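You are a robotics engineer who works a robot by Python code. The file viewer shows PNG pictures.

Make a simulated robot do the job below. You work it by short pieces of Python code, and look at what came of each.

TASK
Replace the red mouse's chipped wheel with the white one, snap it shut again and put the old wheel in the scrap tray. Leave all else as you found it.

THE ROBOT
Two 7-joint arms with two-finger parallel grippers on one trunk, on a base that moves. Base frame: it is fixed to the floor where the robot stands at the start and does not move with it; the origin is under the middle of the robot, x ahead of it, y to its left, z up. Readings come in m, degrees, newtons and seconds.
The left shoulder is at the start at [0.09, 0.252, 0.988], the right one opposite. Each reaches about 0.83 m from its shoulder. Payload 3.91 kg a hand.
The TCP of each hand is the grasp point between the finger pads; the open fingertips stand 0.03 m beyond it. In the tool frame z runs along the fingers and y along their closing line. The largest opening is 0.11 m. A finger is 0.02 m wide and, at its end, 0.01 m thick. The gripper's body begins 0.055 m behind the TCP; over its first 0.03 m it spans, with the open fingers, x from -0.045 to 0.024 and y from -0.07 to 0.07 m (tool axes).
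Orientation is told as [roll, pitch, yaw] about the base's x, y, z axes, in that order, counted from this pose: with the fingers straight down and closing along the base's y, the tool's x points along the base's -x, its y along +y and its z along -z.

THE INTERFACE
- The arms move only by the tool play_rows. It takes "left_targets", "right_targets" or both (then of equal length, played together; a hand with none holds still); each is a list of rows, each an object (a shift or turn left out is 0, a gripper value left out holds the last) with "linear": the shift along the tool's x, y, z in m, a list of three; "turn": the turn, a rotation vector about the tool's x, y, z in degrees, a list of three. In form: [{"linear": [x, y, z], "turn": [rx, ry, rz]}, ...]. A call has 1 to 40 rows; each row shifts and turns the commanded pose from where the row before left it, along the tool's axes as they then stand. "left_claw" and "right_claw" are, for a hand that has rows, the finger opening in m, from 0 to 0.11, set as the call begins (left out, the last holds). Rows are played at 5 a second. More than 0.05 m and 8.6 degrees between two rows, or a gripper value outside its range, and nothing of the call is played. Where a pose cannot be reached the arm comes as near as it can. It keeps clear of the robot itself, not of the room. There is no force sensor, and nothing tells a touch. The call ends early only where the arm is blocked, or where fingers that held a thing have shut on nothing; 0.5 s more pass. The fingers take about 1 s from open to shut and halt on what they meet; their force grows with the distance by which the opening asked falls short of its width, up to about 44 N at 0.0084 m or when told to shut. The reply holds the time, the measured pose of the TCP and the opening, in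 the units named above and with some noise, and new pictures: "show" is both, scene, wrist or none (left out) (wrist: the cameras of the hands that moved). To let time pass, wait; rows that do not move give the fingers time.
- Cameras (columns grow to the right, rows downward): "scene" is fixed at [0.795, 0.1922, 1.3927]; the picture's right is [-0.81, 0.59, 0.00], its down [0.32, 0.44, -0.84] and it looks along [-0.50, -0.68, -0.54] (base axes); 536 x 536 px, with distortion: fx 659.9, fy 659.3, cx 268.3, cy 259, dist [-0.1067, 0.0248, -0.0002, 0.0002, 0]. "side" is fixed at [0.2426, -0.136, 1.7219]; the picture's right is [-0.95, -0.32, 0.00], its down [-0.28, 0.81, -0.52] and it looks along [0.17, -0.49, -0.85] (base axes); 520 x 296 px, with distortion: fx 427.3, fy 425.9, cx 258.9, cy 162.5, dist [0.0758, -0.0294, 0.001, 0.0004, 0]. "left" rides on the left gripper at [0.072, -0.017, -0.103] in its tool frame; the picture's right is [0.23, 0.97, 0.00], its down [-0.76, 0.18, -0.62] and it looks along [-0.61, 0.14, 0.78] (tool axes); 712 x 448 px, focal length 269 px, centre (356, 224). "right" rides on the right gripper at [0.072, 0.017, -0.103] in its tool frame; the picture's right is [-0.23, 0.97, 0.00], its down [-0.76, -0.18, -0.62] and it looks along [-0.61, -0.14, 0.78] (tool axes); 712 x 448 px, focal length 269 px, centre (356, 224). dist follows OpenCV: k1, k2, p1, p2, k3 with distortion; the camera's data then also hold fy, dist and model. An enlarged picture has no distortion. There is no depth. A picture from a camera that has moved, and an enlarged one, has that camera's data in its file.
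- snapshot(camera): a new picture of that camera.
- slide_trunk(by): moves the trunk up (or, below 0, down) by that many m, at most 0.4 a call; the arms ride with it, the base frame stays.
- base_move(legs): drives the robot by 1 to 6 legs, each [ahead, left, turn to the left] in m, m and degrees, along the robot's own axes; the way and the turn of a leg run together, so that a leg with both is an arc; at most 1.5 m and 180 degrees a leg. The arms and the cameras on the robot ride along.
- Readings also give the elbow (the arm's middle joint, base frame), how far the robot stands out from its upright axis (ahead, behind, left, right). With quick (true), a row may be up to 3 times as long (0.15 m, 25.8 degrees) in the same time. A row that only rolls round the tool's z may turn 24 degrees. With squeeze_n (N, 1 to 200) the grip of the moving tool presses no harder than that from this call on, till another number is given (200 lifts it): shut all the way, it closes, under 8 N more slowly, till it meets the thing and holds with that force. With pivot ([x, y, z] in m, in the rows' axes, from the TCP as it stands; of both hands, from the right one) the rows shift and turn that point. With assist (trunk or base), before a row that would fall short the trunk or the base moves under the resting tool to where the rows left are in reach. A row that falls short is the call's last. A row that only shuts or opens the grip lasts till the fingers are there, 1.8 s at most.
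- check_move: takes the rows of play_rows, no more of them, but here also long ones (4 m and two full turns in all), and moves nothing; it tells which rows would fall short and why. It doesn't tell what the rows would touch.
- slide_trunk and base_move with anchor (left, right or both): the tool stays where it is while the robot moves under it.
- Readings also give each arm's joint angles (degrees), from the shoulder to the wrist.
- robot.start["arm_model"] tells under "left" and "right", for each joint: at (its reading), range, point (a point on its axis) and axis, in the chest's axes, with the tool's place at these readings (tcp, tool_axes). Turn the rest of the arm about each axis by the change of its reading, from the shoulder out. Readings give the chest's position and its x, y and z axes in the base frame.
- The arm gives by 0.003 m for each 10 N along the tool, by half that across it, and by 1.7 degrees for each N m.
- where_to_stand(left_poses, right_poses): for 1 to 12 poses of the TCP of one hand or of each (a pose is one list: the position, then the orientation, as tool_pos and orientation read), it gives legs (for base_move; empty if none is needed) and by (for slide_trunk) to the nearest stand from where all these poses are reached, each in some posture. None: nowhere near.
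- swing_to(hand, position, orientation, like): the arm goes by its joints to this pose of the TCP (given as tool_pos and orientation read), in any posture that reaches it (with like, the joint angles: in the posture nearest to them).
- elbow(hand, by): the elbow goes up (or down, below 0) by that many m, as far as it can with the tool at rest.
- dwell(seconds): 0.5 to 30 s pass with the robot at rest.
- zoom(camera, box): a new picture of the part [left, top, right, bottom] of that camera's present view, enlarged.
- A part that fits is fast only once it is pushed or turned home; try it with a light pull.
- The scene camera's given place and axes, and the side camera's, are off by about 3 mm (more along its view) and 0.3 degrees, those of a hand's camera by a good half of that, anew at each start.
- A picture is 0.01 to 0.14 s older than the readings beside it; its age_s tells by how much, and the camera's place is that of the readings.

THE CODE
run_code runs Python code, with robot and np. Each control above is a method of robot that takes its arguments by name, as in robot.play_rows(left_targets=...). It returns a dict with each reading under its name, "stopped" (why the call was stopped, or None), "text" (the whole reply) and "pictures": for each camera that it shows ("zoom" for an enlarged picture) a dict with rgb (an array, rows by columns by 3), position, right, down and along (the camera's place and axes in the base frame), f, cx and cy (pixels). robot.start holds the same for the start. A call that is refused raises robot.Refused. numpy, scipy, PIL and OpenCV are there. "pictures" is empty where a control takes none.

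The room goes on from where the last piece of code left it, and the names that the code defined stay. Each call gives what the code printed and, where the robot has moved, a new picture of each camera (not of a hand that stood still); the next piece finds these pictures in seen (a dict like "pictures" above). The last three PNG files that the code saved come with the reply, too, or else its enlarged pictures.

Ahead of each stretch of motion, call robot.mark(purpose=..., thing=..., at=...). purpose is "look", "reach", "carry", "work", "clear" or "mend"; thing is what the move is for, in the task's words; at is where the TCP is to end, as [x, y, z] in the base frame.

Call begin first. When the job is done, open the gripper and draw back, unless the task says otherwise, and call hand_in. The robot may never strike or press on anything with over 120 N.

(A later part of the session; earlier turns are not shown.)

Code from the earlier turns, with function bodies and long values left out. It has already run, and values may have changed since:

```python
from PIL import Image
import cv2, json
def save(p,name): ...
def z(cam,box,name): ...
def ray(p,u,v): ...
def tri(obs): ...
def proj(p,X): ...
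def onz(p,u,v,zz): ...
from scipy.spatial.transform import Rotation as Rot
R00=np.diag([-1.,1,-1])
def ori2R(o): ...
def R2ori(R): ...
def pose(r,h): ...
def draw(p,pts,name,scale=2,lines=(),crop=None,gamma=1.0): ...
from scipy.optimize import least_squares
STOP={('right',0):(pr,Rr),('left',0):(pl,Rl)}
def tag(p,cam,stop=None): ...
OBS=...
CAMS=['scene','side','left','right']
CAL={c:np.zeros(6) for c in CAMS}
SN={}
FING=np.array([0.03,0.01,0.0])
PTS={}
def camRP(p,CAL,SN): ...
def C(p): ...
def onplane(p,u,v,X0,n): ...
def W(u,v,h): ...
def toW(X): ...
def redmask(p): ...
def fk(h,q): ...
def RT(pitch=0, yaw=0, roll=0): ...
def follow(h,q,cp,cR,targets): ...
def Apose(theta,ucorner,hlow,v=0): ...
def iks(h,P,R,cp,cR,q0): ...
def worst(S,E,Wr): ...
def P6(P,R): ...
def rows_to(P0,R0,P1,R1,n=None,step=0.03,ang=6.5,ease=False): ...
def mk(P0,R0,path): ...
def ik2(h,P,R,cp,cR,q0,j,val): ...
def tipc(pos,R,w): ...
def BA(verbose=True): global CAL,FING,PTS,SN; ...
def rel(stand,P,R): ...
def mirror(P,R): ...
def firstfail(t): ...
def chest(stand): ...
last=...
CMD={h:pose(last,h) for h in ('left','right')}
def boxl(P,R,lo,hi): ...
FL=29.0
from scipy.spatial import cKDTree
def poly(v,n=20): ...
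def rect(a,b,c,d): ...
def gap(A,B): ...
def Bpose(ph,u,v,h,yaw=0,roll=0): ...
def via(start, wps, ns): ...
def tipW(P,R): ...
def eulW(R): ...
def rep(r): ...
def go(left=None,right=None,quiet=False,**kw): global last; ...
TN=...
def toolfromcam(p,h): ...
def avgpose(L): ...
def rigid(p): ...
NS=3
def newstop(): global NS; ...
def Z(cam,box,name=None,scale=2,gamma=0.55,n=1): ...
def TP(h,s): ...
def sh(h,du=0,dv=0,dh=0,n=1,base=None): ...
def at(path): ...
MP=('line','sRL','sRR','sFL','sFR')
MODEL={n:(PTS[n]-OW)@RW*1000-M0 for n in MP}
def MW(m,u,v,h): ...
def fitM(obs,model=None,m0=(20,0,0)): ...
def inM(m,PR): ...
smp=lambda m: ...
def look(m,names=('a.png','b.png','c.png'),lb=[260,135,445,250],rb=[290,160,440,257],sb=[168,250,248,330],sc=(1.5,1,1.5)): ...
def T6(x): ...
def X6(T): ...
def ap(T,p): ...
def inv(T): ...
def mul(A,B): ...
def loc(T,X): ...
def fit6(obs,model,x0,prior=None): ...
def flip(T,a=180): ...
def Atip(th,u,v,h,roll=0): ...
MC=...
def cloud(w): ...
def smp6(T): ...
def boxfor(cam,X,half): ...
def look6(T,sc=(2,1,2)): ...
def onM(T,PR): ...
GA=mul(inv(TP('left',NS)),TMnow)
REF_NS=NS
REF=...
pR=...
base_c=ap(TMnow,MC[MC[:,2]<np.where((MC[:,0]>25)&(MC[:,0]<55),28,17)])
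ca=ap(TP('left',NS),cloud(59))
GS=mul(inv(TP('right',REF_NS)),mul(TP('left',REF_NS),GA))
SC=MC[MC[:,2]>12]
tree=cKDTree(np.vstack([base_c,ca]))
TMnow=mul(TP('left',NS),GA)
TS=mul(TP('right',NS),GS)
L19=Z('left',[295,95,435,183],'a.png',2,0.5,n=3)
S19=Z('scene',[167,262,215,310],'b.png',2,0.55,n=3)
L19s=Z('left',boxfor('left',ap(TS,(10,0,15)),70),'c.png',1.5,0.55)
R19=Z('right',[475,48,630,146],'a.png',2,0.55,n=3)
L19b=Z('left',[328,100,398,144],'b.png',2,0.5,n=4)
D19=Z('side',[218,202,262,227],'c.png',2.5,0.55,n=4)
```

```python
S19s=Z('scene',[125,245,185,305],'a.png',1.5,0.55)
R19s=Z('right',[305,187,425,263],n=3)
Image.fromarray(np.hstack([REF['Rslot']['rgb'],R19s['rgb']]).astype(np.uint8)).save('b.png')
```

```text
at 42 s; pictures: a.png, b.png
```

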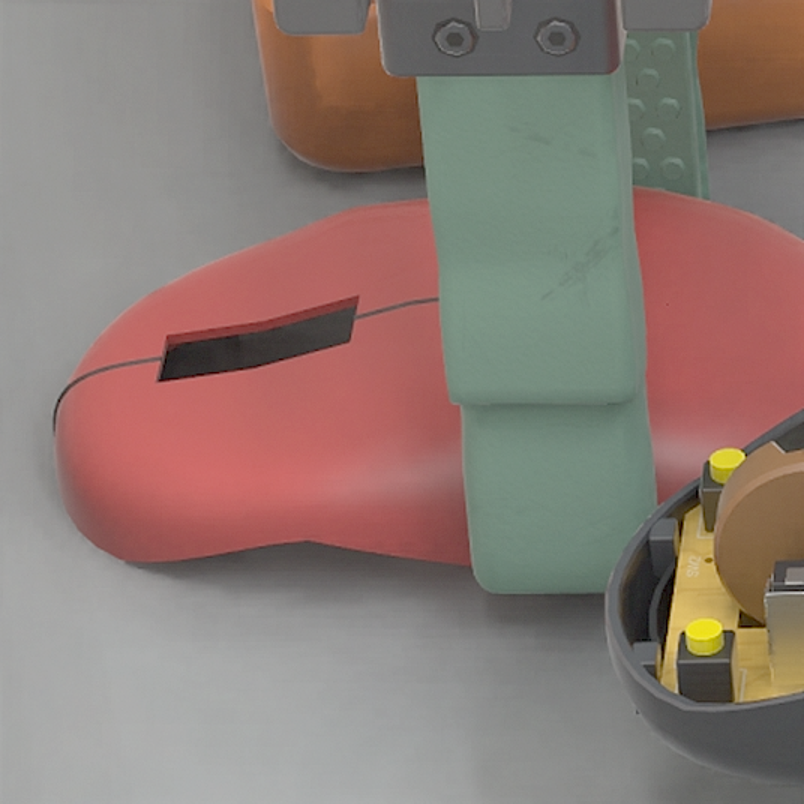

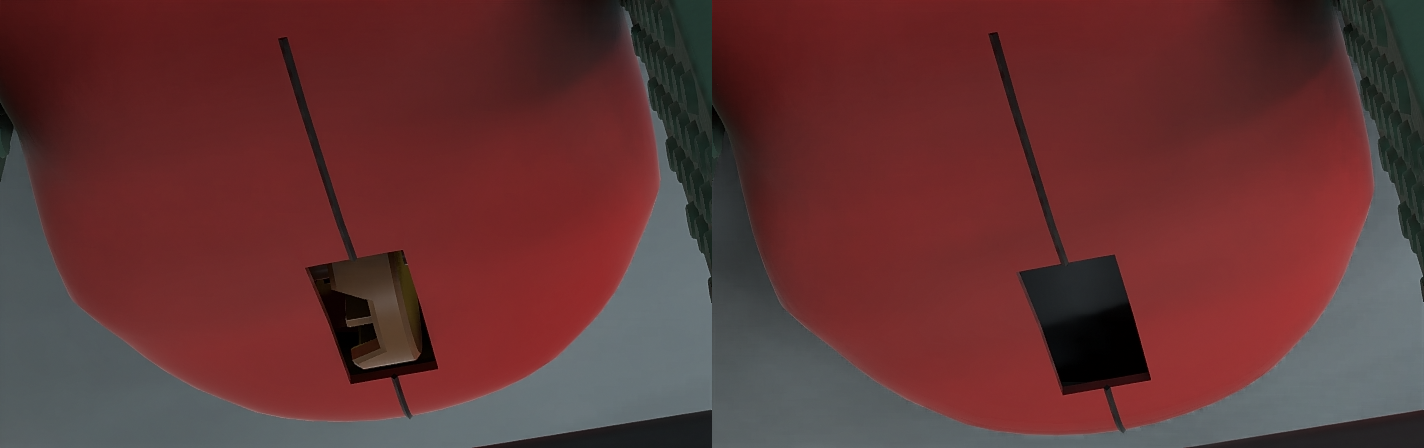

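```python
ref_px=dict(line=(283,38),sRL=(403,250),sRR=(305,267),sFL=(438,368.5),sFR=(351,383.5))
now_px=dict(line=(281.5,33),sRL=(403.5,254.5),sRR=(305.5,271.5),sFL=(439.5,380),sFR=(351,395))
xr,e=fit6([(n,REF['Rslot'],*ref_px[n]) for n in MP],MODEL,X6(TMnow),prior=np.array([2,2,2,.3,3,3]));print(xr.round(2),e)
xn,e=fit6([(n,R19s,*now_px[n]) for n in MP]+[('sRL',S19s,233,228),('sRR',S19s,239.3,196.7),('sFL',S19s,104.7,254.3),('sFR',S19s,110,223.7),('line',L19s,425.5,146.5)],MODEL,X6(TS),prior=np.array([2,2,2,.3,3,3]));print(xn.round(2),e)
IN={'yL':[(R19,525.5,337.5),(S19,118.5,336.5),(D19,80.5,129),(L19b,101,126.5,2)],
'yR':[(R19,98,428,2),(S19,138,193.5),(D19,218,38),(L19b,616.5,250)],
'eA':[(R19,634,148.5),(S19,235.5,297.7),(L19b,117.5,155)],
'eB':[(R19,589,158),(S19,234.5,284),(L19b,164.5,164.5)],
'eC':[(R19,562.5,250),(S19,187.5,284.7),(L19b,171,118.5)],
'eD':[(R19,605,241),(S19,186.5,298),(L19b,125,110)],
'peg':[(R19,43,320),(L19b,620,420.5),(D19,250.3,76.3)],
'via':[(R19,552,28),(L19b,37,409.5),(D19,139,228)],
'fkR':[(R19,257.7,227.3),(L19b,508.5,277)],
'fkF':[(R19,244.5,305),(L19b,505,236)],
'sw1':[(R19,140,235),(L19b,576,383)],
'sw2':[(R19,199,221),(L19b,507,367)],
'slFR':[(R19,171.5,345.5),(S19,0,0,1e6)],
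'v2':[(R19,80,57.5),(S19,341,236),(D19,301,154.3)],
'v3':[(R19,116,48.3),(S19,340,247),(D19,290,162)],
'v4':[(L19b,226,269.5),(D19,116.5,115.3)],
'thk':[(R19,179,265),(L19b,558,317,2),(D19,237,97,2)],
}
IN.pop('slFR')
for k in list(STOP):
    if k[1]>3 and k[1]!=NS: pass
STOP_ALL=STOP
STOP={k:v for k,v in STOP_ALL.items() if k[1]<=3 or k[1]==NS}
OBS.update(IN);BA(verbose=False);STOP=STOP_ALL
print({c:((CAL[c][:3]*1000).round(1),np.degrees(CAL[c][3:]).round(2)) for c in CAMS},FING,[(SN[(h,NS)]*[1e3,1e3,1e3,57.3,57.3,57.3]).round(2) for h in TN])
TMnow=mul(TP('left',NS),GA);print(X6(TMnow))
for n in IN: print(n,loc(TMnow,PTS[n]),[(proj(C(o[0]),PTS[n])-o[1:3]).round(1).tolist() for o in IN[n]])
```

```text
[  4.65  29.01  25.68   0.22   0.74 -11.9 ] [-0.  -0.2 -0.3  0.1  0.3  0.4 -0.3 -0.2  0.3 -0.1  0.3  0.3  0.4  0.1
  0.3 -0.1]
[ 61.11 -60.83 -11.03  -0.1   -2.05 -11.62] [-1.7 -2.2 -1.4 -0.4 -1.   0.1 -0.2  0.3  1.3  0.6 -0.5  1.   0.1  0.5
 -1.3  0.8  0.8 -0.3 -2.3 -4.7  0.8  0.3  0.1  0.2 -0.6 -0. ]
{'scene': (array([2.1, 5.6, 2.7]), array([-0.14,  0.14, -0.22])), 'side': (array([-0.2,  1.7,  3.3]), array([-0.13,  0.02, -0.02])), 'left': (array([0.2, 1. , 1.5]), array([-0.  , -0.02,  0.06])), 'right': (array([ 0.7, -0.6,  1.5]), array([ 0.1 ,  0.08, -0.01]))} [0.02948014 0.00977222 0.00080842] [array([-0.4 , -0.47, -0.08, -0.  ,  0.01,  0.  ]), array([ 0.08, -0.1 ,  0.05, -0.01, -0.01, -0.  ])]
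[  4.22  28.3   24.96   0.2   -0.22 -11.57]
yL [53.67 16.18 13.85] [[0.7, 0.6], [-0.2, 0.3], [-0.1, 1.7], [4.7, 1.6]]
yR [ 53.64 -15.99  13.95] [[-0.8, 0.7], [-0.1, 0.0], [0.3, 1.2], [-0.0, -0.2]]
eA [38.67 15.37 19.32] [[-0.2, -0.5], [-1.3, -1.3], [-0.4, 0.2]]
eB [38.73 12.69 19.36] [[1.1, 1.1], [0.6, 0.0], [0.5, 0.9]]
eC [44.73 12.72 19.34] [[-0.1, 0.1], [0.4, 0.2], [-0.0, -0.1]]
eD [44.71 15.41 19.24] [[-1.5, -0.8], [0.1, -0.3], [-0.8, -1.0]]
peg [ 46.46 -18.16   6.72] [[-0.5, -0.2], [-0.3, -0.3], [0.1, -0.0]]
via [33.51 17.19  6.05] [[-0.3, -0.1], [0.0, -0.2], [-0.3, 0.6]]
fkR [38.89 -7.6  17.6 ] [[0.8, 0.4], [0.4, 0.5]]
fkF [44.46 -7.58 17.35] [[0.0, 0.0], [0.0, 0.0]]
sw1 [ 39.44 -13.34  12.04] [[-0.2, -0.1], [-0.1, -0.1]]
sw2 [39.4  -9.12 12.05] [[-0.3, -0.2], [-0.1, -0.2]]
v2 [ 27.48 -16.47   6.38] [[-0.1, -0.2], [-0.1, -0.0], [-0.3, -0.3]]
v3 [ 27.48 -13.92   6.36] [[-0.0, -0.2], [-0.1, 0.1], [-0.1, -0.6]]
v4 [55.45  7.14  5.96] [[0.0, -0.0], [-0.0, 0.0]]
thk [ 41.34 -11.48  14.8 ] [[-0.0, -0.1], [0.2, 0.0], [-1.0, -0.2]]
at 42 s; pictures: none, as the robot has not moved
```

```python
BM={n:loc(TMnow,PTS[n]) for n in IN}
pR=[Bpose(2.0,64,-62,2.6,yaw=-12)]
robot.mark(purpose='carry',thing="red mouse's shell",at=at(pR))
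go(None,via(CMD['right'],pR,[2]))
SHELL_DOWN=CMD['right']
up=via(CMD['right'],[Bpose(3,64,-62,34,yaw=-12)],[3])
robot.mark(purpose='clear',thing="red mouse's shell",at=at(up))
go(None,sh('right',n=2)+up,right_claw=0.069,quiet=True)
newstop();Rsh=Z('right',[305,160,425,236],'a.png',1,0.55);Ssh=Z('scene',[125,245,185,305],'b.png',1.5,0.55)
PH=8
Wg=onM(TMnow,Bpose(PH,41.7,0,21.2))
pR=via(CMD['right'],[Bpose(5,60,-48,62,yaw=-12),onM(TMnow,Bpose(PH,42.5,-3,39)),Wg],[3,4,4])
robot.mark(purpose='reach',thing="chipped wheel",at=at(pR))
go(None,pR,right_claw=0.016)
newstop();TMnow=mul(TP('left',NS),GA);print(X6(TMnow),[loc(TMnow,c) for c in tipc(*TP('right',NS),.016)])
LB=[328,100,398,144]
L21=Z('left',LB,n=3);draw(C(L21),tipc(*TP('right',NS),last['right_gripper_width'])+[ap(TMnow,BM[n]) for n in BM],'c.png',2,gamma=0.5)
```

```text
left tip [14.6 26.5 24.8] [ -0.8   82.2  167.58] cmd [16.7 25.  24.6] [ -1.14  82.21 167.15] w 0.0587
right tip [ 64.2 -61.6   7.8] [  0.1    1.5  -11.82] cmd [ 64.  -62.    2.6] [  0.   2. -12.] w 0.0588
t 42.8 stopped None R elbow [-189.7 -231.7  236.4] chest [0.0369, -0.1612, 0.9971]
left tip [16.3 24.5 23.7] [ -0.7   82.2  167.58] cmd [16.7 25.  24.6] [ -1.14  82.21 167.15] w 0.0587
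right tip [44.  19.9 47.2] [  0.1    7.4  -11.72] cmd [45.  19.9 46.3] [  0.2    7.78 -11.54] w 0.0159
t 47.1 stopped None R elbow [-166.8 -177.2  258.7] chest [0.0361, -0.1626, 1.0004]
[  5.23  27.63  23.97   0.26  -0.22 -11.66] [array([49.31, -8.79, 21.6 ]), array([29.94, -8.75, 24.19]), array([49.33,  8.83, 21.54]), array([29.96,  8.87, 24.13])]
at 47 s; pictures: scene, right, side, a.png, b.png, c.png
```

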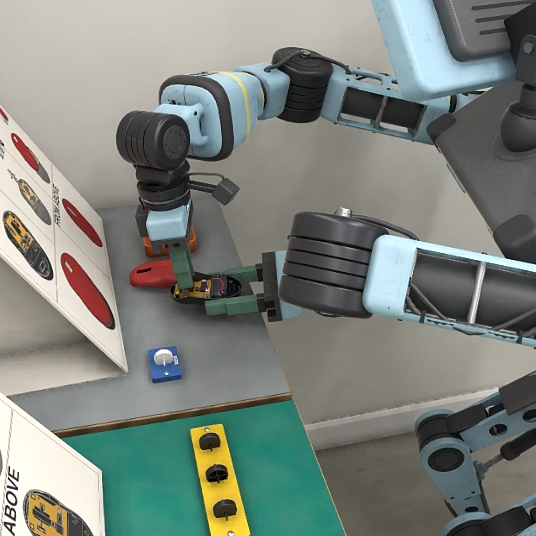

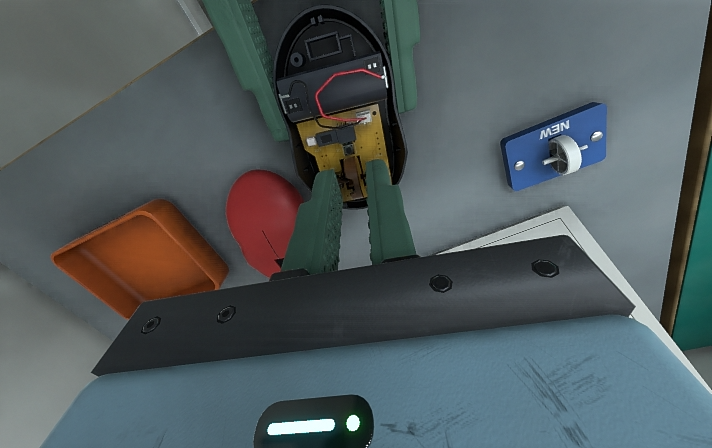

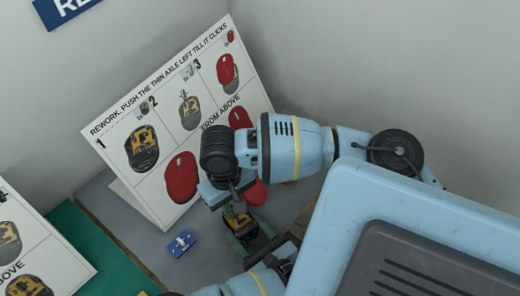

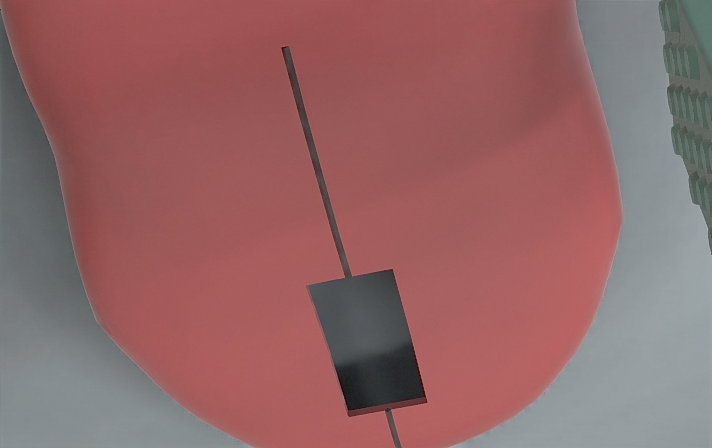

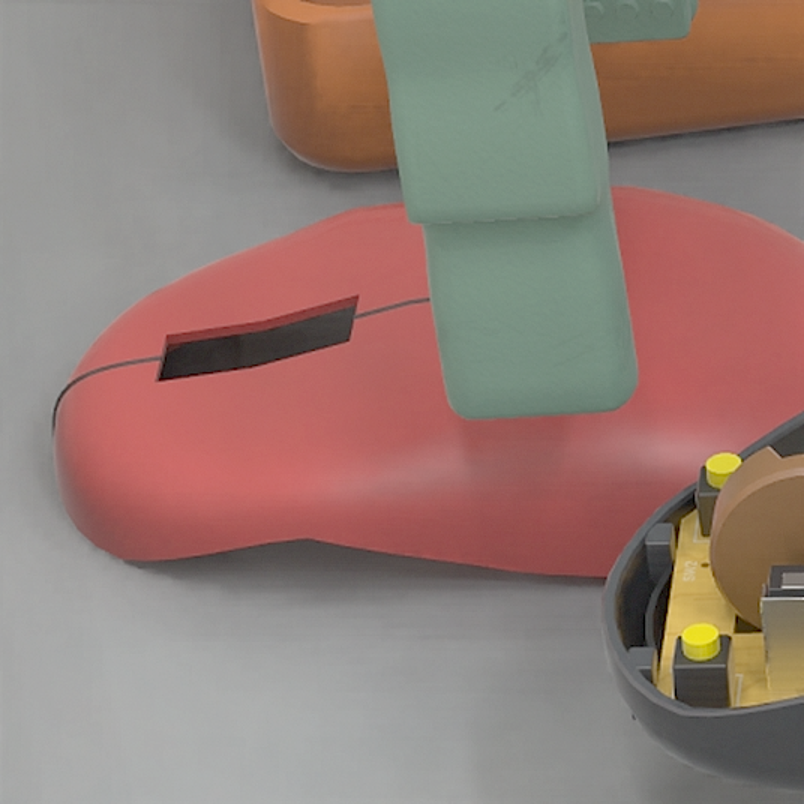

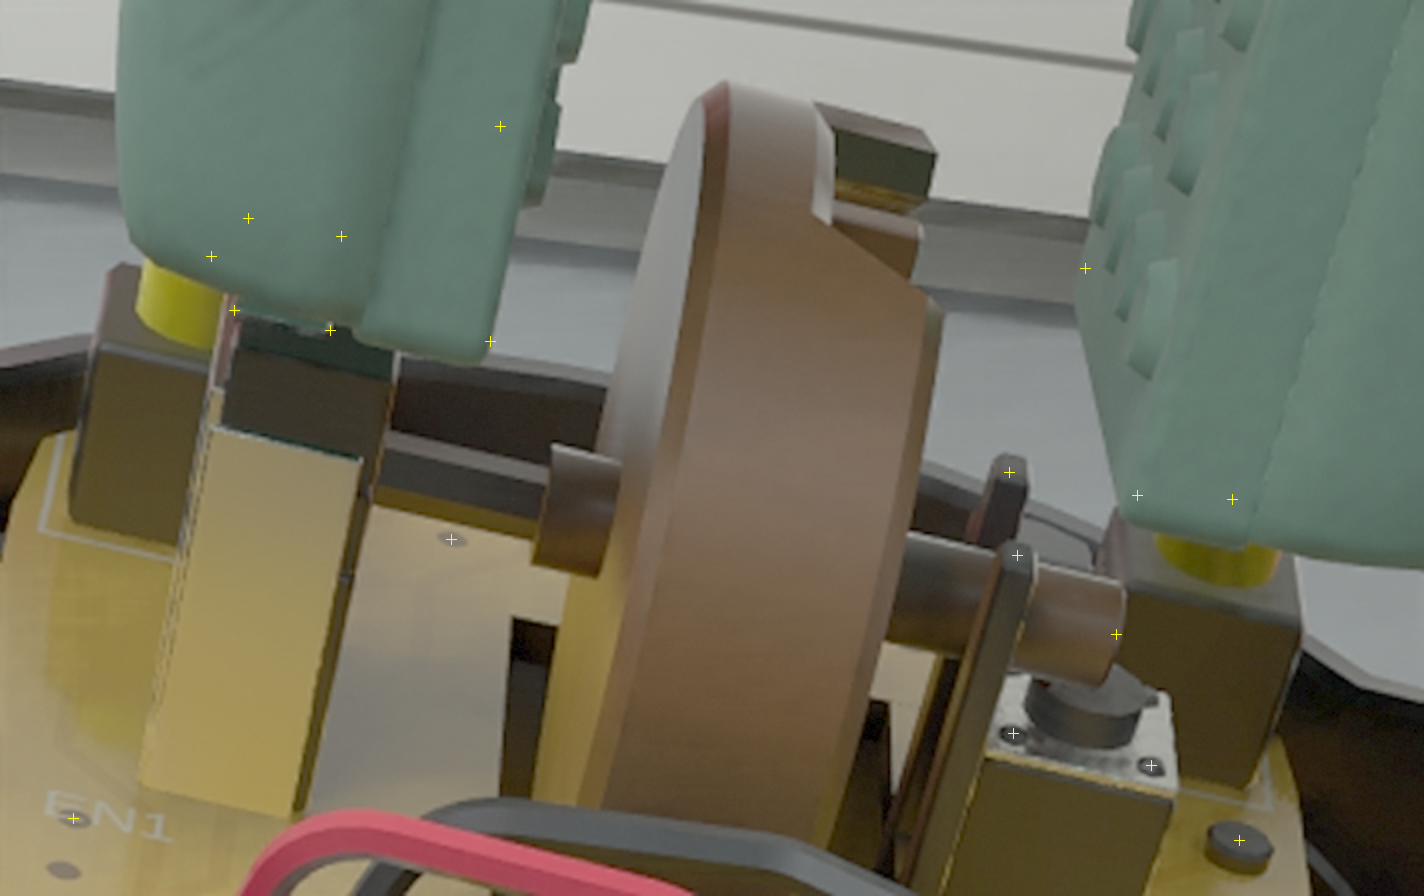

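```python
RB=[285,108,425,196]
R21=Z('right',RB,n=3);draw(C(R21),tipc(*TP('right',NS),last['right_gripper_width'])+[ap(TMnow,BM[n]) for n in BM],'a.png',2,gamma=0.5)
SB=[158,256,206,304]
S21=Z('scene',SB,n=3);draw(C(S21),tipc(*TP('right',NS),last['right_gripper_width'])+[ap(TMnow,BM[n]) for n in BM],'b.png',2,gamma=0.55)
```

```text
at 47 s; pictures: a.png, b.png
```

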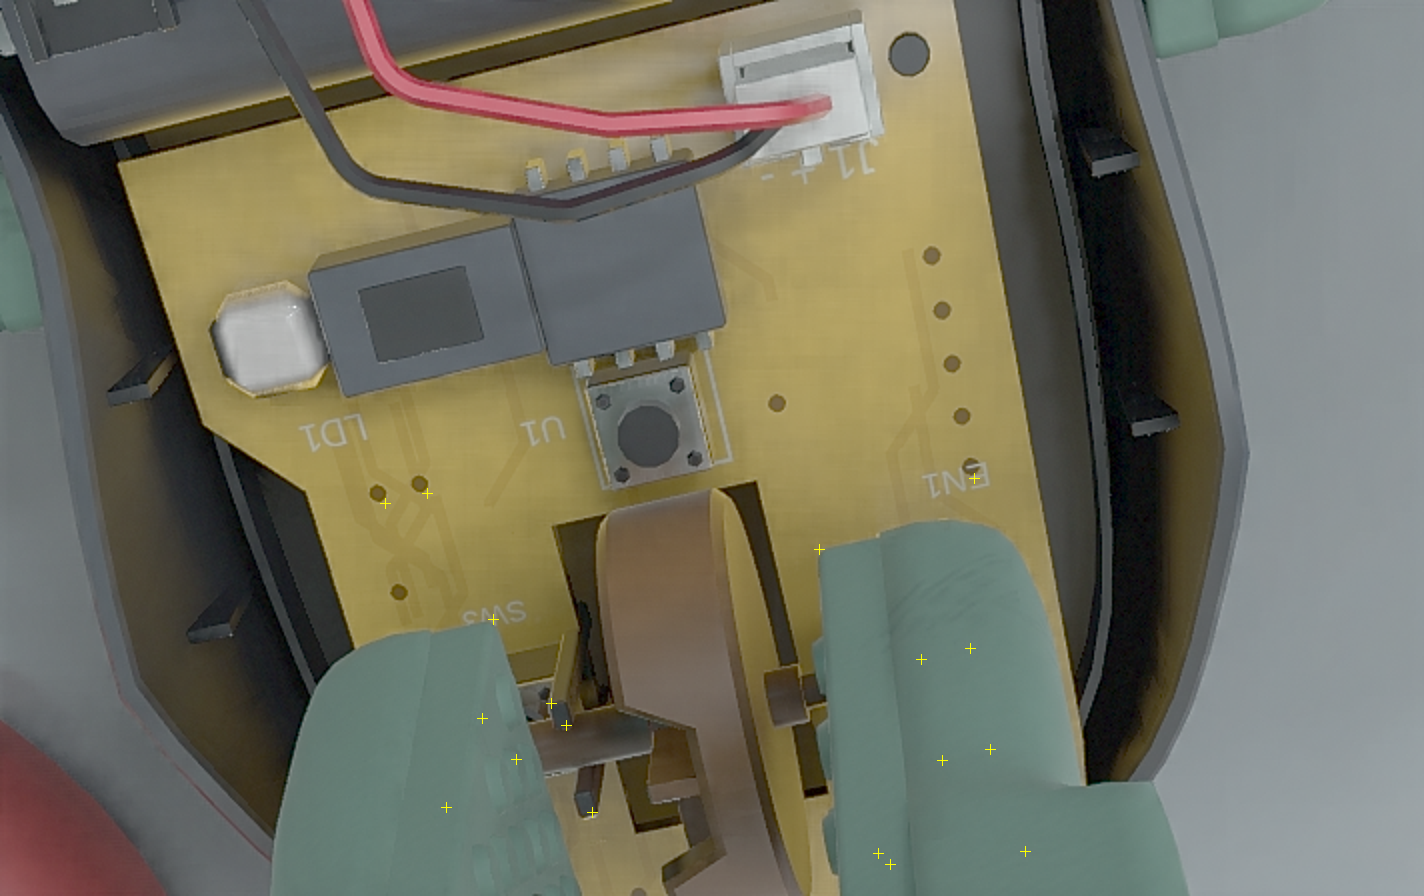

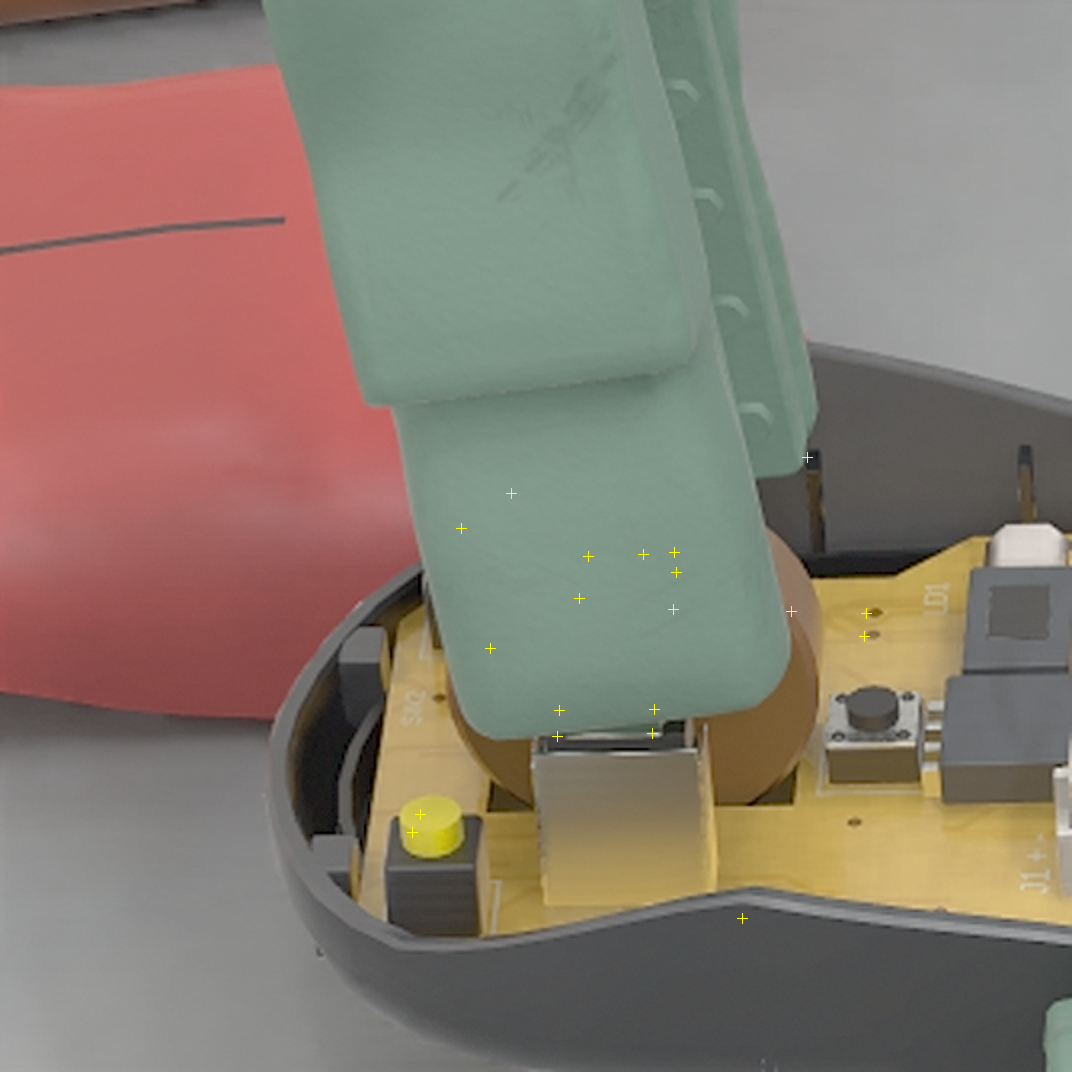

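```python
def camIn(p,T):
    q=C(p);q=dict(q);q.update(position=(q['position']-T[0])@T[1]*1000,right=T[1].T@q['right'],down=T[1].T@q['down'],along=T[1].T@q['along']);return q
def camTool(p):   # hand camera in its tool frame (mm)
    return camIn(p,TP(p['cam'],p['stop']))
def camVia(c,P,R):
    q=dict(c);q.update(position=P+R@c['position'],right=R@c['right'],down=R@c['down'],along=R@c['along']);return q
def BinM(x):  # x: fingertip centre (mm) and roll,pitch,yaw in the mouse's axes
    R=Rot.from_euler('xyz',x[3:],degrees=True).as_matrix()@R00;return np.array(x[:3])-R[:,2]*FL,R
def xB_read():
    TM=mul(TP('left',NS),GA);P,R=mul(inv(TM),TP('right',NS))
    return np.r_[P*1000+R[:,2]*FL,Rot.from_matrix(R@R00.T).as_euler('xyz',degrees=True)]
def camA(p): return camIn(p,mul(TP('left',p['stop']),GA))
TM19=mul(TP('left',19),GA)
c19={k:camIn(p,TM19) for k,p in dict(R=R19,L=L19,Lb=L19b,S=S19,D=D19).items()}
more={'v5':[('R',66.7,146),('D',284.7,130.3)],'va':[('L',183.7,242.7),('Lb',31.5,435.5),('D',147.7,240)],'vb':[('L',181,256.5),('D',156.5,251.6)],'vc':[('L',178.3,270.7),('D',165.5,263.4)],'vd':[('L',175.7,285.3),('D',174.8,275.2)],
'v6':[('L',270,276),('S',330.7,340.3),('D',200,222.3)],'d3':[('R',311,28.5),('S',322.5,278.5)],'d4':[('R',374.5,12.5),('S',322,297.5)]}
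for n,o in more.items():
    X,e=tri([(c19[k],u,v) for k,u,v in o]);BM[n]=X;print(n,X.round(2),(e/1000).round(2))
px=dict(v2=(189,246.5),v3=(209.7,242),v5=(199.5,296),via=(485.5,233),va=(481,208),vb=(476,181.7),vc=(471,155),vd=(466,127.7),v6=(388.5,201.5),d3=(311,237.5),d4=(347.5,229),fkR=(280.5,356.5),fkF=(293,400.5))
cT=camTool(R21);cA=camA(L21);x0=xB_read();w=last['right_gripper_width']*1000
def f(x):
    P,R=BinM(x);c=camVia(cT,P,R)
    r=[proj(c,BM[n])-px[n] for n in px]
    for sx,sy,u,v in [(1,1,241.5,182.5),(1,-1,561,262),(-1,-1,537,150)]:
        r.append((proj(cA,P+R@np.array([sx*FING[1]*1e3,sy*(w/2+FING[2]*1e3),FING[0]*1e3]))-[u,v])/3)
    r.append((x-x0)/[.5,.5,.5,.15,.15,.15]);return np.concatenate(r)
s=least_squares(f,x0);print(x0.round(2),s.x.round(2),s.fun.round(1))
X21=s.x;c=camVia(cT,*BinM(X21))
TRK={n:onz(c,*px[n],BM[n][2]) for n in px if n[0] in 'vd'}
for n,(u,v,h) in dict(pegL=(454.5,27,6.7),d1=(301.5,200.5,BM['d3'][2]),d2=(338.5,192,BM['d4'][2]),ld=(166,216,6.3),u1=(271,215,6.2),j1=(426,80,6.1)).items():
    px[n]=(u,v);TRK[n]=onz(c,u,v,h)
def gray(p): return cv2.GaussianBlur(np.log(np.asarray(p['rgb'],np.float32).mean(2)+8),(0,0),0.8)
G21=gray(R21)
def match(G0,p0,G1,p1,r=11,sr=14):
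    t=cv2.getRectSubPix(G0,(2*r+1,2*r+1),(float(p0[0])-.5,float(p0[1])-.5));p1=np.array(p1,float)
    for it in range(2):
        w_=cv2.getRectSubPix(G1,(2*(r+sr)+1,)*2,(float(p1[0])-.5,float(p1[1])-.5));m=cv2.matchTemplate(w_,t,cv2.TM_CCOEFF_NORMED)
        j,i=np.unravel_index(m.argmax(),m.shape)
        if not(0<i<2*sr and 0<j<2*sr): return p1,0
        dx=.5*(m[j,i-1]-m[j,i+1])/(m[j,i-1]-2*m[j,i]+m[j,i+1]);dy=.5*(m[j-1,i]-m[j+1,i])/(m[j-1,i]-2*m[j,i]+m[j+1,i])
        p1=p1+[i-sr+dx,j-sr+dy];sr=2
    return p1,m.max()
ROFF=X21-x0
def track(verbose=True):
    p=Z('right',RB,n=2);G=gray(p);x0=xB_read()+ROFF*[0,0,0,1,1,1];x=x0.copy()
    for sr in (13,5):
        c=camVia(cT,*BinM(x));ob={}
        for n in TRK:
            q=proj(c,TRK[n])
            if 14<q[0]<698 and 14<q[1]<434:
                q,sc=match(G21,px[n],G,q,sr=sr)
                if sc>0.85: ob[n]=q
        def f(x):
            c=camVia(cT,*BinM(x));return np.concatenate([(proj(c,TRK[n])-ob[n])/0.15 for n in ob]+[(x-x0)/[1,1,1,.12,.12,.12]])
        s=least_squares(f,x,loss='soft_l1');x=s.x
    if verbose: print('tip in mouse',x.round(2),'n',len(ob),'rms px %.2f'%(np.sqrt(np.mean(s.fun[:-6]**2))*.15),'read',x0.round(1))
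    return x,p
for i in range(3): track()
```

```text
v5 [ 33.44 -16.95   6.21] [0.02 0.02]
va [30.51 17.2   6.13] [0.03 0.04 0.04]
vb [27.56 17.21  6.14] [0.03 0.03]
vc [24.57 17.22  6.14] [0.02 0.02]
vd [21.53 17.21  6.18] [0.03 0.03]
v6 [27.51  7.11  6.27] [0.05 0.07 0.03]
d3 [28.78 -1.97  9.71] [0.15 0.15]
d4 [28.7   2.22  9.66] [0.06 0.06]
[39.7   0.04 23.34 -0.2   7.61 -0.11] [ 4.078e+01  3.000e-02  2.216e+01 -1.100e-01  7.650e+00 -1.600e-01] [-0.6 -0.3 -0.1 -0.7 -0.1 -0.5  0.4 -0.2  0.2 -0.7  0.5 -0.1  0.6 -0.1
  0.3 -0.2 -0.3 -0.3  0.2  0.9 -0.1  0.5 -0.4  1.3  0.   1.7  0.   0.
  0.  -1.  -0.2 -1.4  2.2 -0.  -2.4  0.6  0.3 -0.4]
tip in mouse [ 4.078e+01  4.000e-02  2.216e+01 -1.100e-01  7.650e+00 -1.600e-01] n 17 rms px 0.01 read [39.7  0.  23.3 -0.1  7.7 -0.2]
tip in mouse [ 4.078e+01  3.000e-02  2.216e+01 -1.100e-01  7.650e+00 -1.600e-01] n 17 rms px 0.01 read [39.7  0.  23.3 -0.1  7.7 -0.2]
tip in mouse [ 4.078e+01  4.000e-02  2.216e+01 -1.100e-01  7.650e+00 -1.600e-01] n 17 rms px 0.01 read [39.7  0.  23.3 -0.1  7.7 -0.2]
at 47 s; pictures: 371_zoom.png, 372_zoom.png, 373_zoom.png
```

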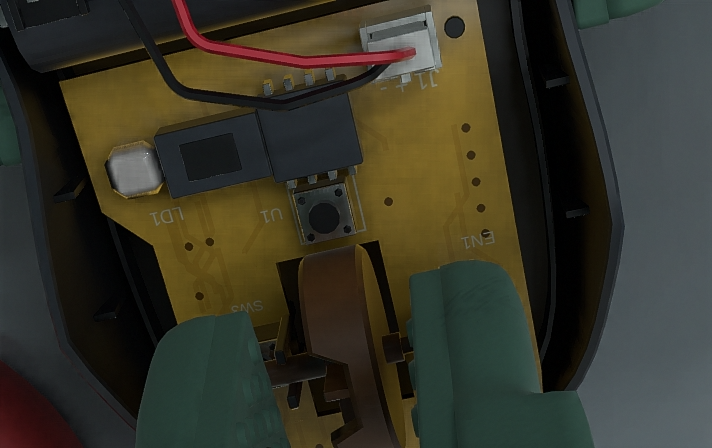

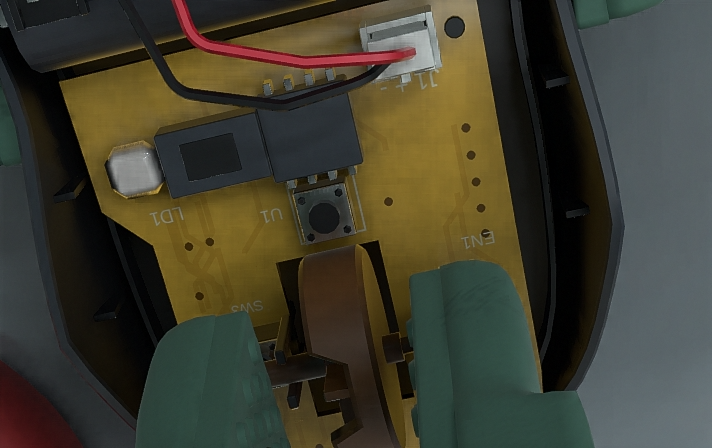

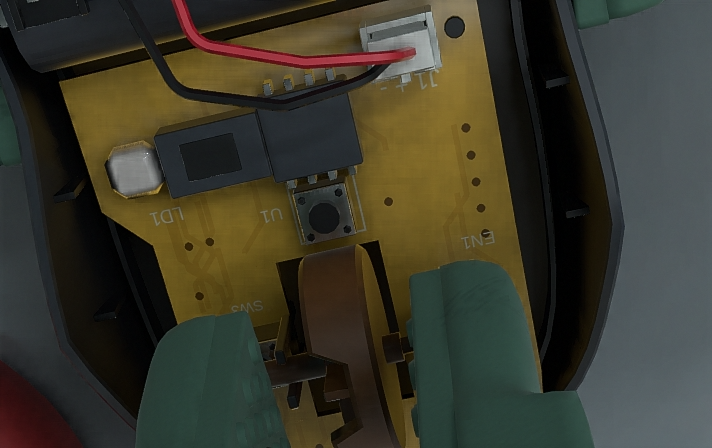

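```python
np.set_printoptions(suppress=True)
def wheel_lines(c,ax=(0,1,0),R=12.0,t=3.5,thin=13.5,thick=11.5,rt=1.1,rk=1.5,col=5.3,rc=1.8):
    c=np.array(c,float);ax=np.array(ax,float);ax/=np.linalg.norm(ax);e1=np.cross(ax,[0,0,1.]);e1/=np.linalg.norm(e1);e2=np.cross(e1,ax)
    a=np.linspace(0,2*np.pi,61)
    circ=lambda v,r:c+ax*v+r*(np.outer(np.cos(a),e1)+np.outer(np.sin(a),e2))
    return [circ(t-.6,R),circ(-t+.6,R),circ(thin,rt),circ(col,rc),circ(-thick,rk),np.array([c-ax*thick,c+ax*thin])]
c21=camVia(cT,*BinM(X21))
print('collar end',tri([(c19['Lb'],272.5,253),(c21,402,346)]))
print('collar root',tri([(c19['Lb'],305,259.5),(c21,385,349)]))
WC=np.array([41.6,0.05,14.6])
draw(c19['Lb'],[],'a.png',2,lines=wheel_lines(WC),gamma=0.5)
draw(c19['R'],[],'b.png',2,lines=wheel_lines(WC),gamma=0.5)
draw(c19['S'],[],'c.png',2,lines=wheel_lines(WC),gamma=0.5,crop=(90,150,360,380))
```

```text
collar end (array([41.6334,  5.6267, 14.4451]), array([55.2, 55.2]))
collar root (array([41.5228,  3.7055, 14.5695]), array([34.5, 34.5]))
at 47 s; pictures: a.png, b.png, c.png
```

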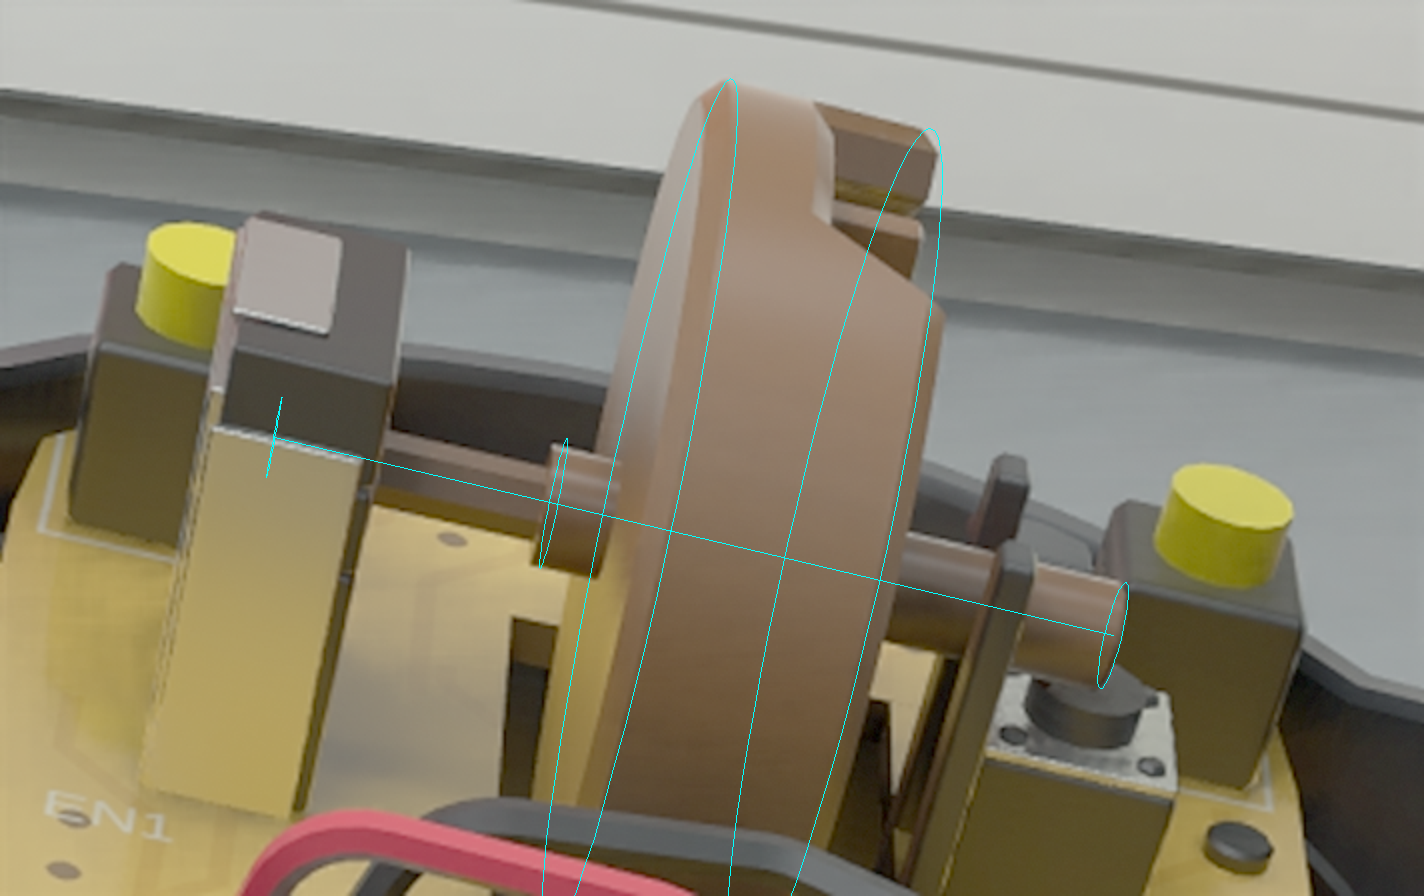

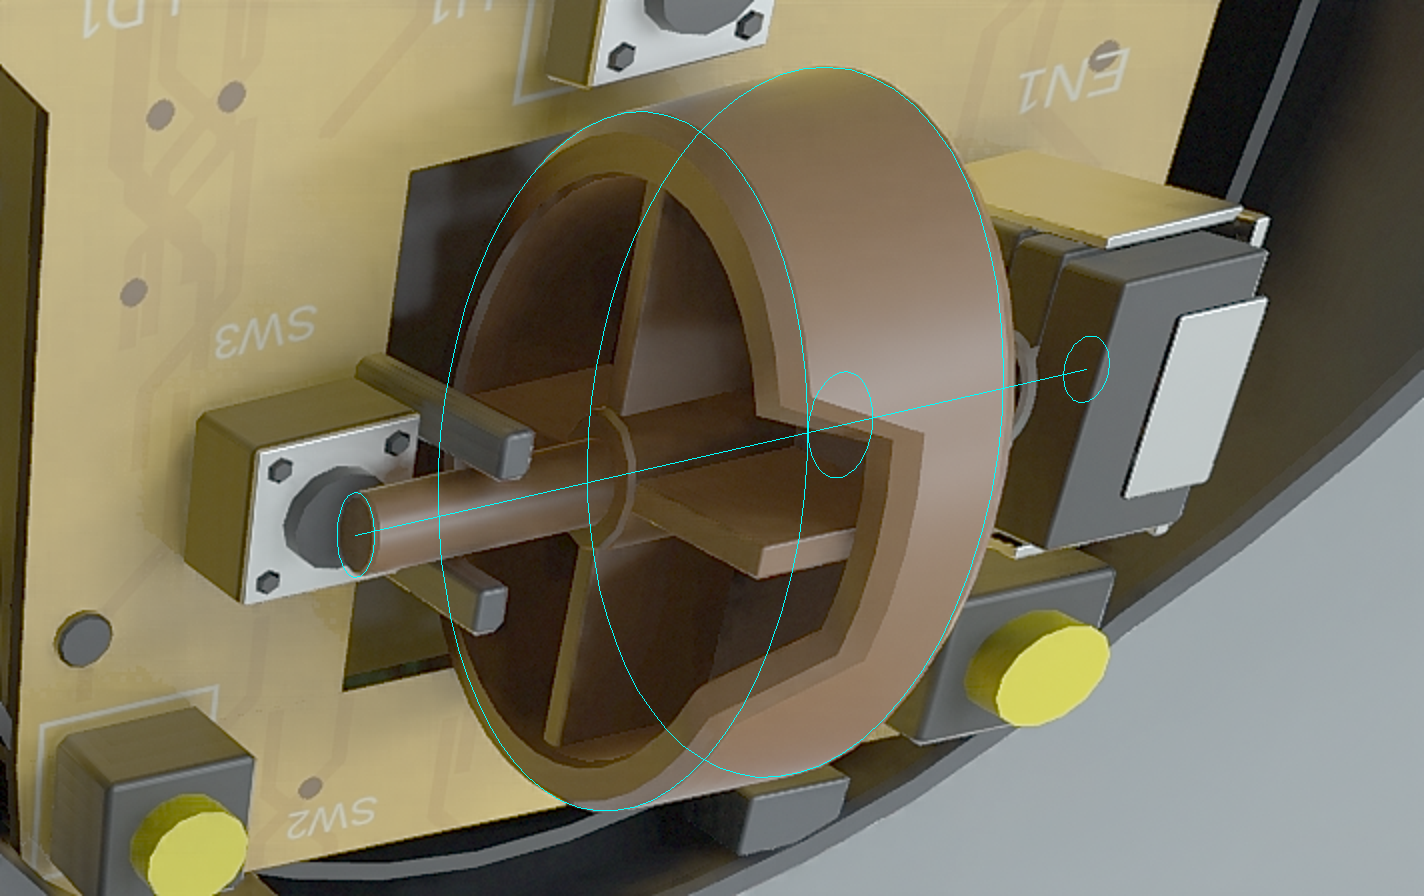

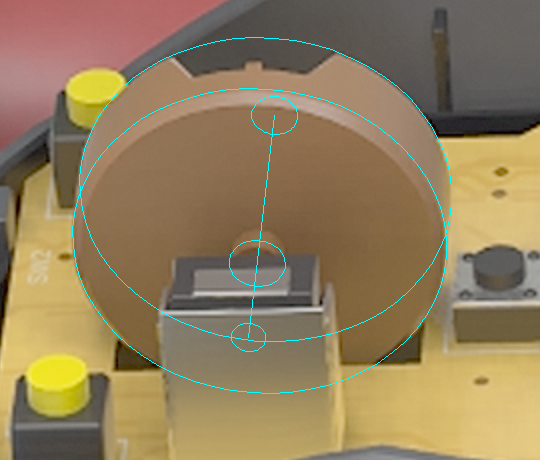

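```python
WC=np.array([41.6,0.1,14.55]);WAX=np.array([0,1,-0.008])
def shM(du=0,dv=0,dh=0,n=1,base=None):
    P,R=base or CMD['right'];d=TMnow[1]@np.array([du,dv,dh])/1000
    return [(P+d*(i+1)/n,R) for i in range(n)]
HIST=[]
def cmdM():
    P,R=mul(inv(TMnow),CMD['right']);return P*1000+R[:,2]*FL
def step(path,**kw):
    go(None,path,quiet=True,**kw);newstop();x,p=track(False);HIST.append((cmdM(),x,last))
    print('cmd',cmdM().round(2),'is',x.round(2),'err',(x[:3]-cmdM()).round(2),'w',last['right_gripper_width'],'q',last['right_joint angles'],'L',tipW(*pose(last,'left')),'chest',last['chest position'][2]);return x,p
print(cmdM())
p_=shM(0.6,0,-1.3)
robot.mark(purpose='reach',thing="chipped wheel",at=at(p_))
x,p=step(p_)
x,p=step(shM(n=1),right_claw=0.0,squeeze_n=35)
L22=Z('left',LB,n=3);draw(camA(L22),[],'a.png',2,lines=wheel_lines(WC,WAX),gamma=0.5)
draw(camVia(cT,*BinM(x)),[],'b.png',2,lines=wheel_lines(WC,WAX),gamma=0.5,crop=(180,200,540,448))
```

```text
[40.57335277  0.54630946 22.18998307]
cmd [41.17  0.55 20.89] is [40.66  0.14 20.76 -0.11  7.73 -0.15] err [-0.52 -0.41 -0.13] w 0.0159 q [138.7, 12.6, -97.4, 68.6, 109.1, -94.3, 55.6] L [16.3 24.5 23.7] chest 1.0004
cmd [41.17  0.55 20.89] is [40.67  0.13 20.75 -0.12  8.15  0.31] err [-0.51 -0.41 -0.14] w 0.0057 q [138.5, 12.4, -97.3, 67.9, 109.3, -94.8, 54.8] L [16.3 24.6 23.5] chest 1.0004
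at 49 s; pictures: scene, right, side, a.png, b.png
```

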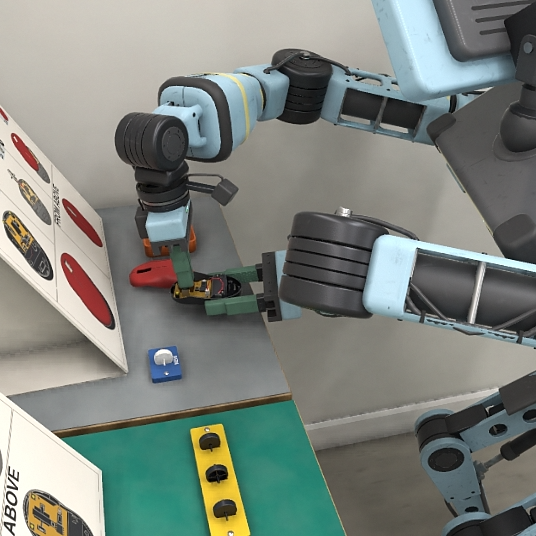

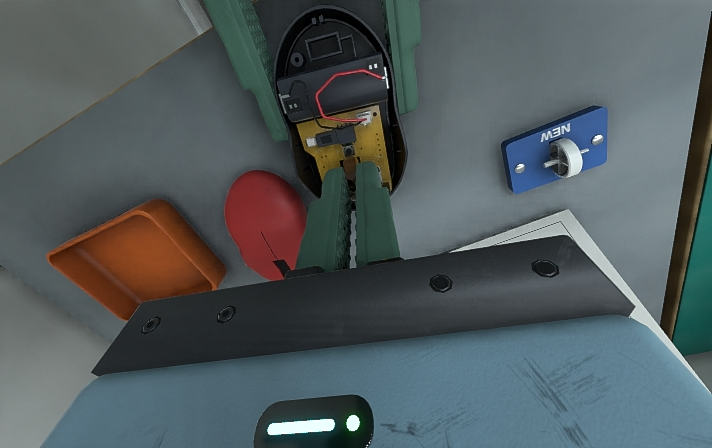

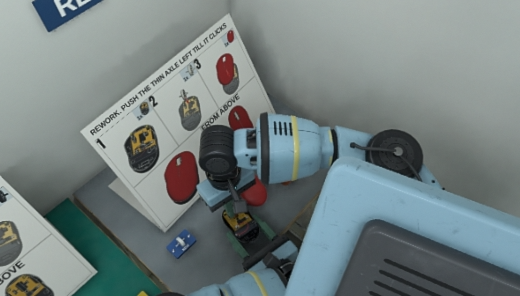

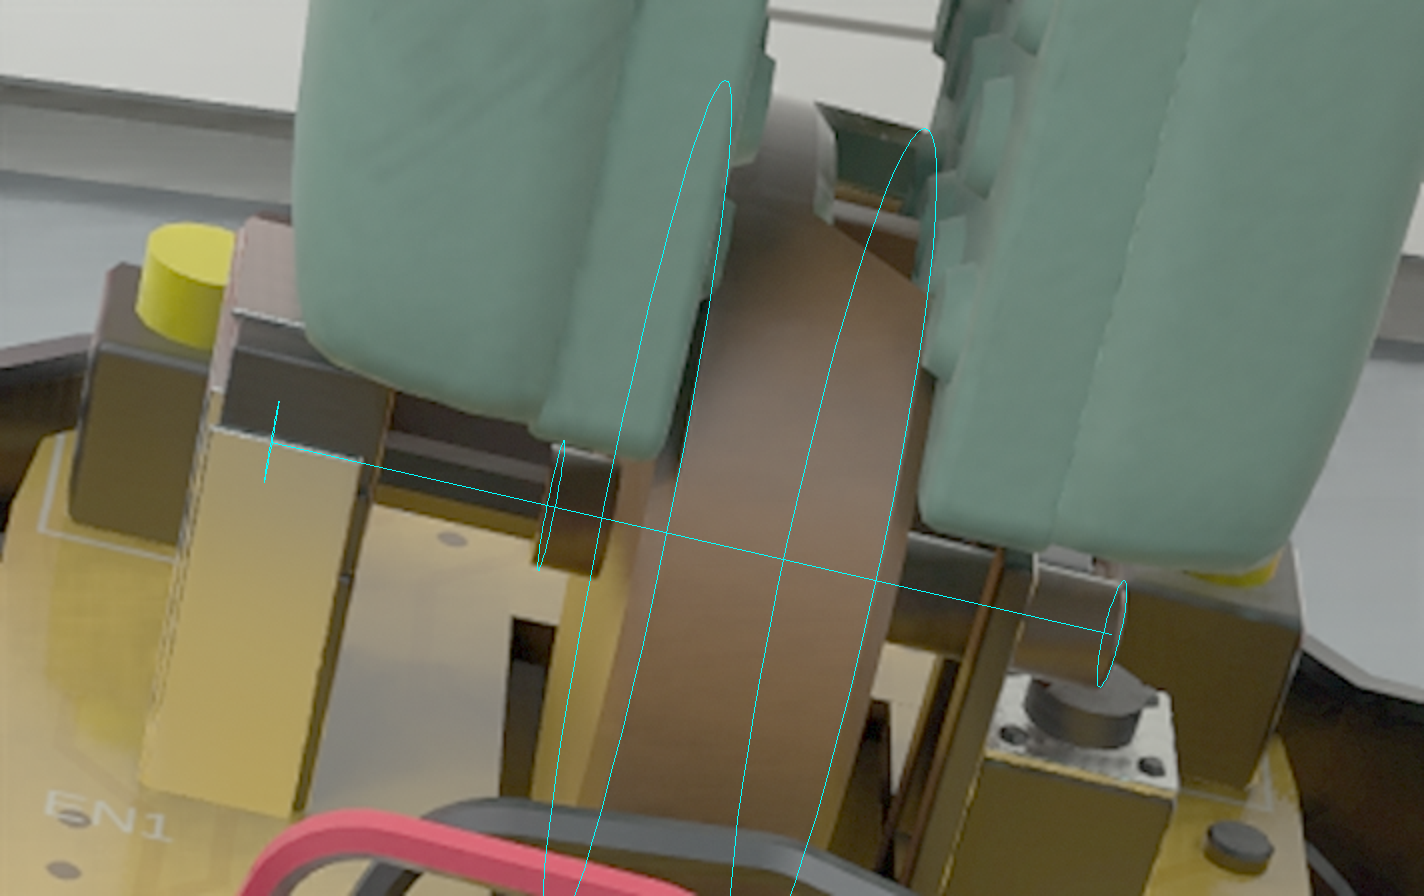

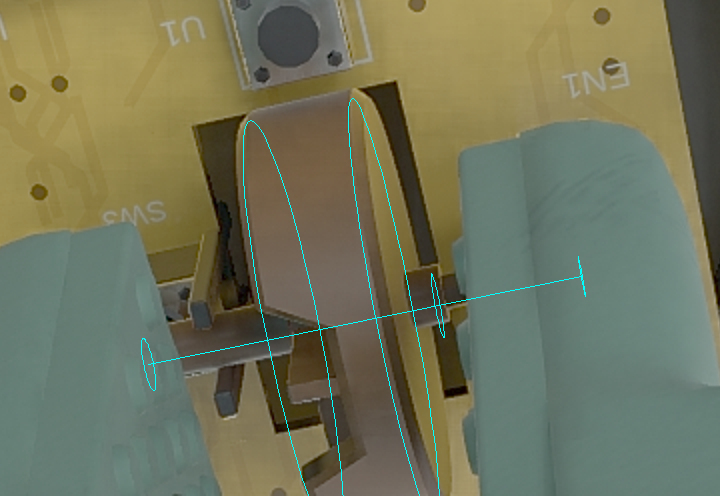

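```python
XOLD=x.copy();CMD_OLD=CMD['right'];R22=p
P_,R_=BinM(XOLD);WH=(R_.T@(WC-P_),R_.T@WAX)   # wheel in hand
def wheelM(x):
    P_,R_=BinM(x);return P_+R_@WH[0],R_@WH[1]
def showW(x,p,target=False):
    c,a=(WC,WAX) if target else wheelM(x)
    print('wheel off seat',(wheelM(x)[0]-WC).round(2))
    L=Z('left',LB,n=3);draw(camA(L),[BM[n] for n in ('peg','via','v4','sw1','sw2')],'a.png',2,lines=wheel_lines(c,a),gamma=0.45)
    cc=camVia(cT,*BinM(x));cc['rgb']=p['rgb'];draw(cc,[],'b.png',2,lines=wheel_lines(c,a),gamma=0.5,crop=(150,170,570,448))
    return L
p_=shM(0,-4.6,0,n=3)
robot.mark(purpose='work',thing="chipped wheel",at=at(p_))
x,p=step(p_);L=showW(x,p)
```

```text
cmd [41.17 -4.05 20.89] is [40.71 -3.58 20.76  0.03  8.3   0.47] err [-0.47  0.48 -0.13] w 0.0057 q [138.5, 13.1, -97.2, 68.5, 109.2, -94.8, 54.7] L [16.2 24.2 23.6] chest 1.0004
wheel off seat [ 0.02 -3.69  0.  ]
at 49 s; pictures: scene, right, side, a.png, b.png
```

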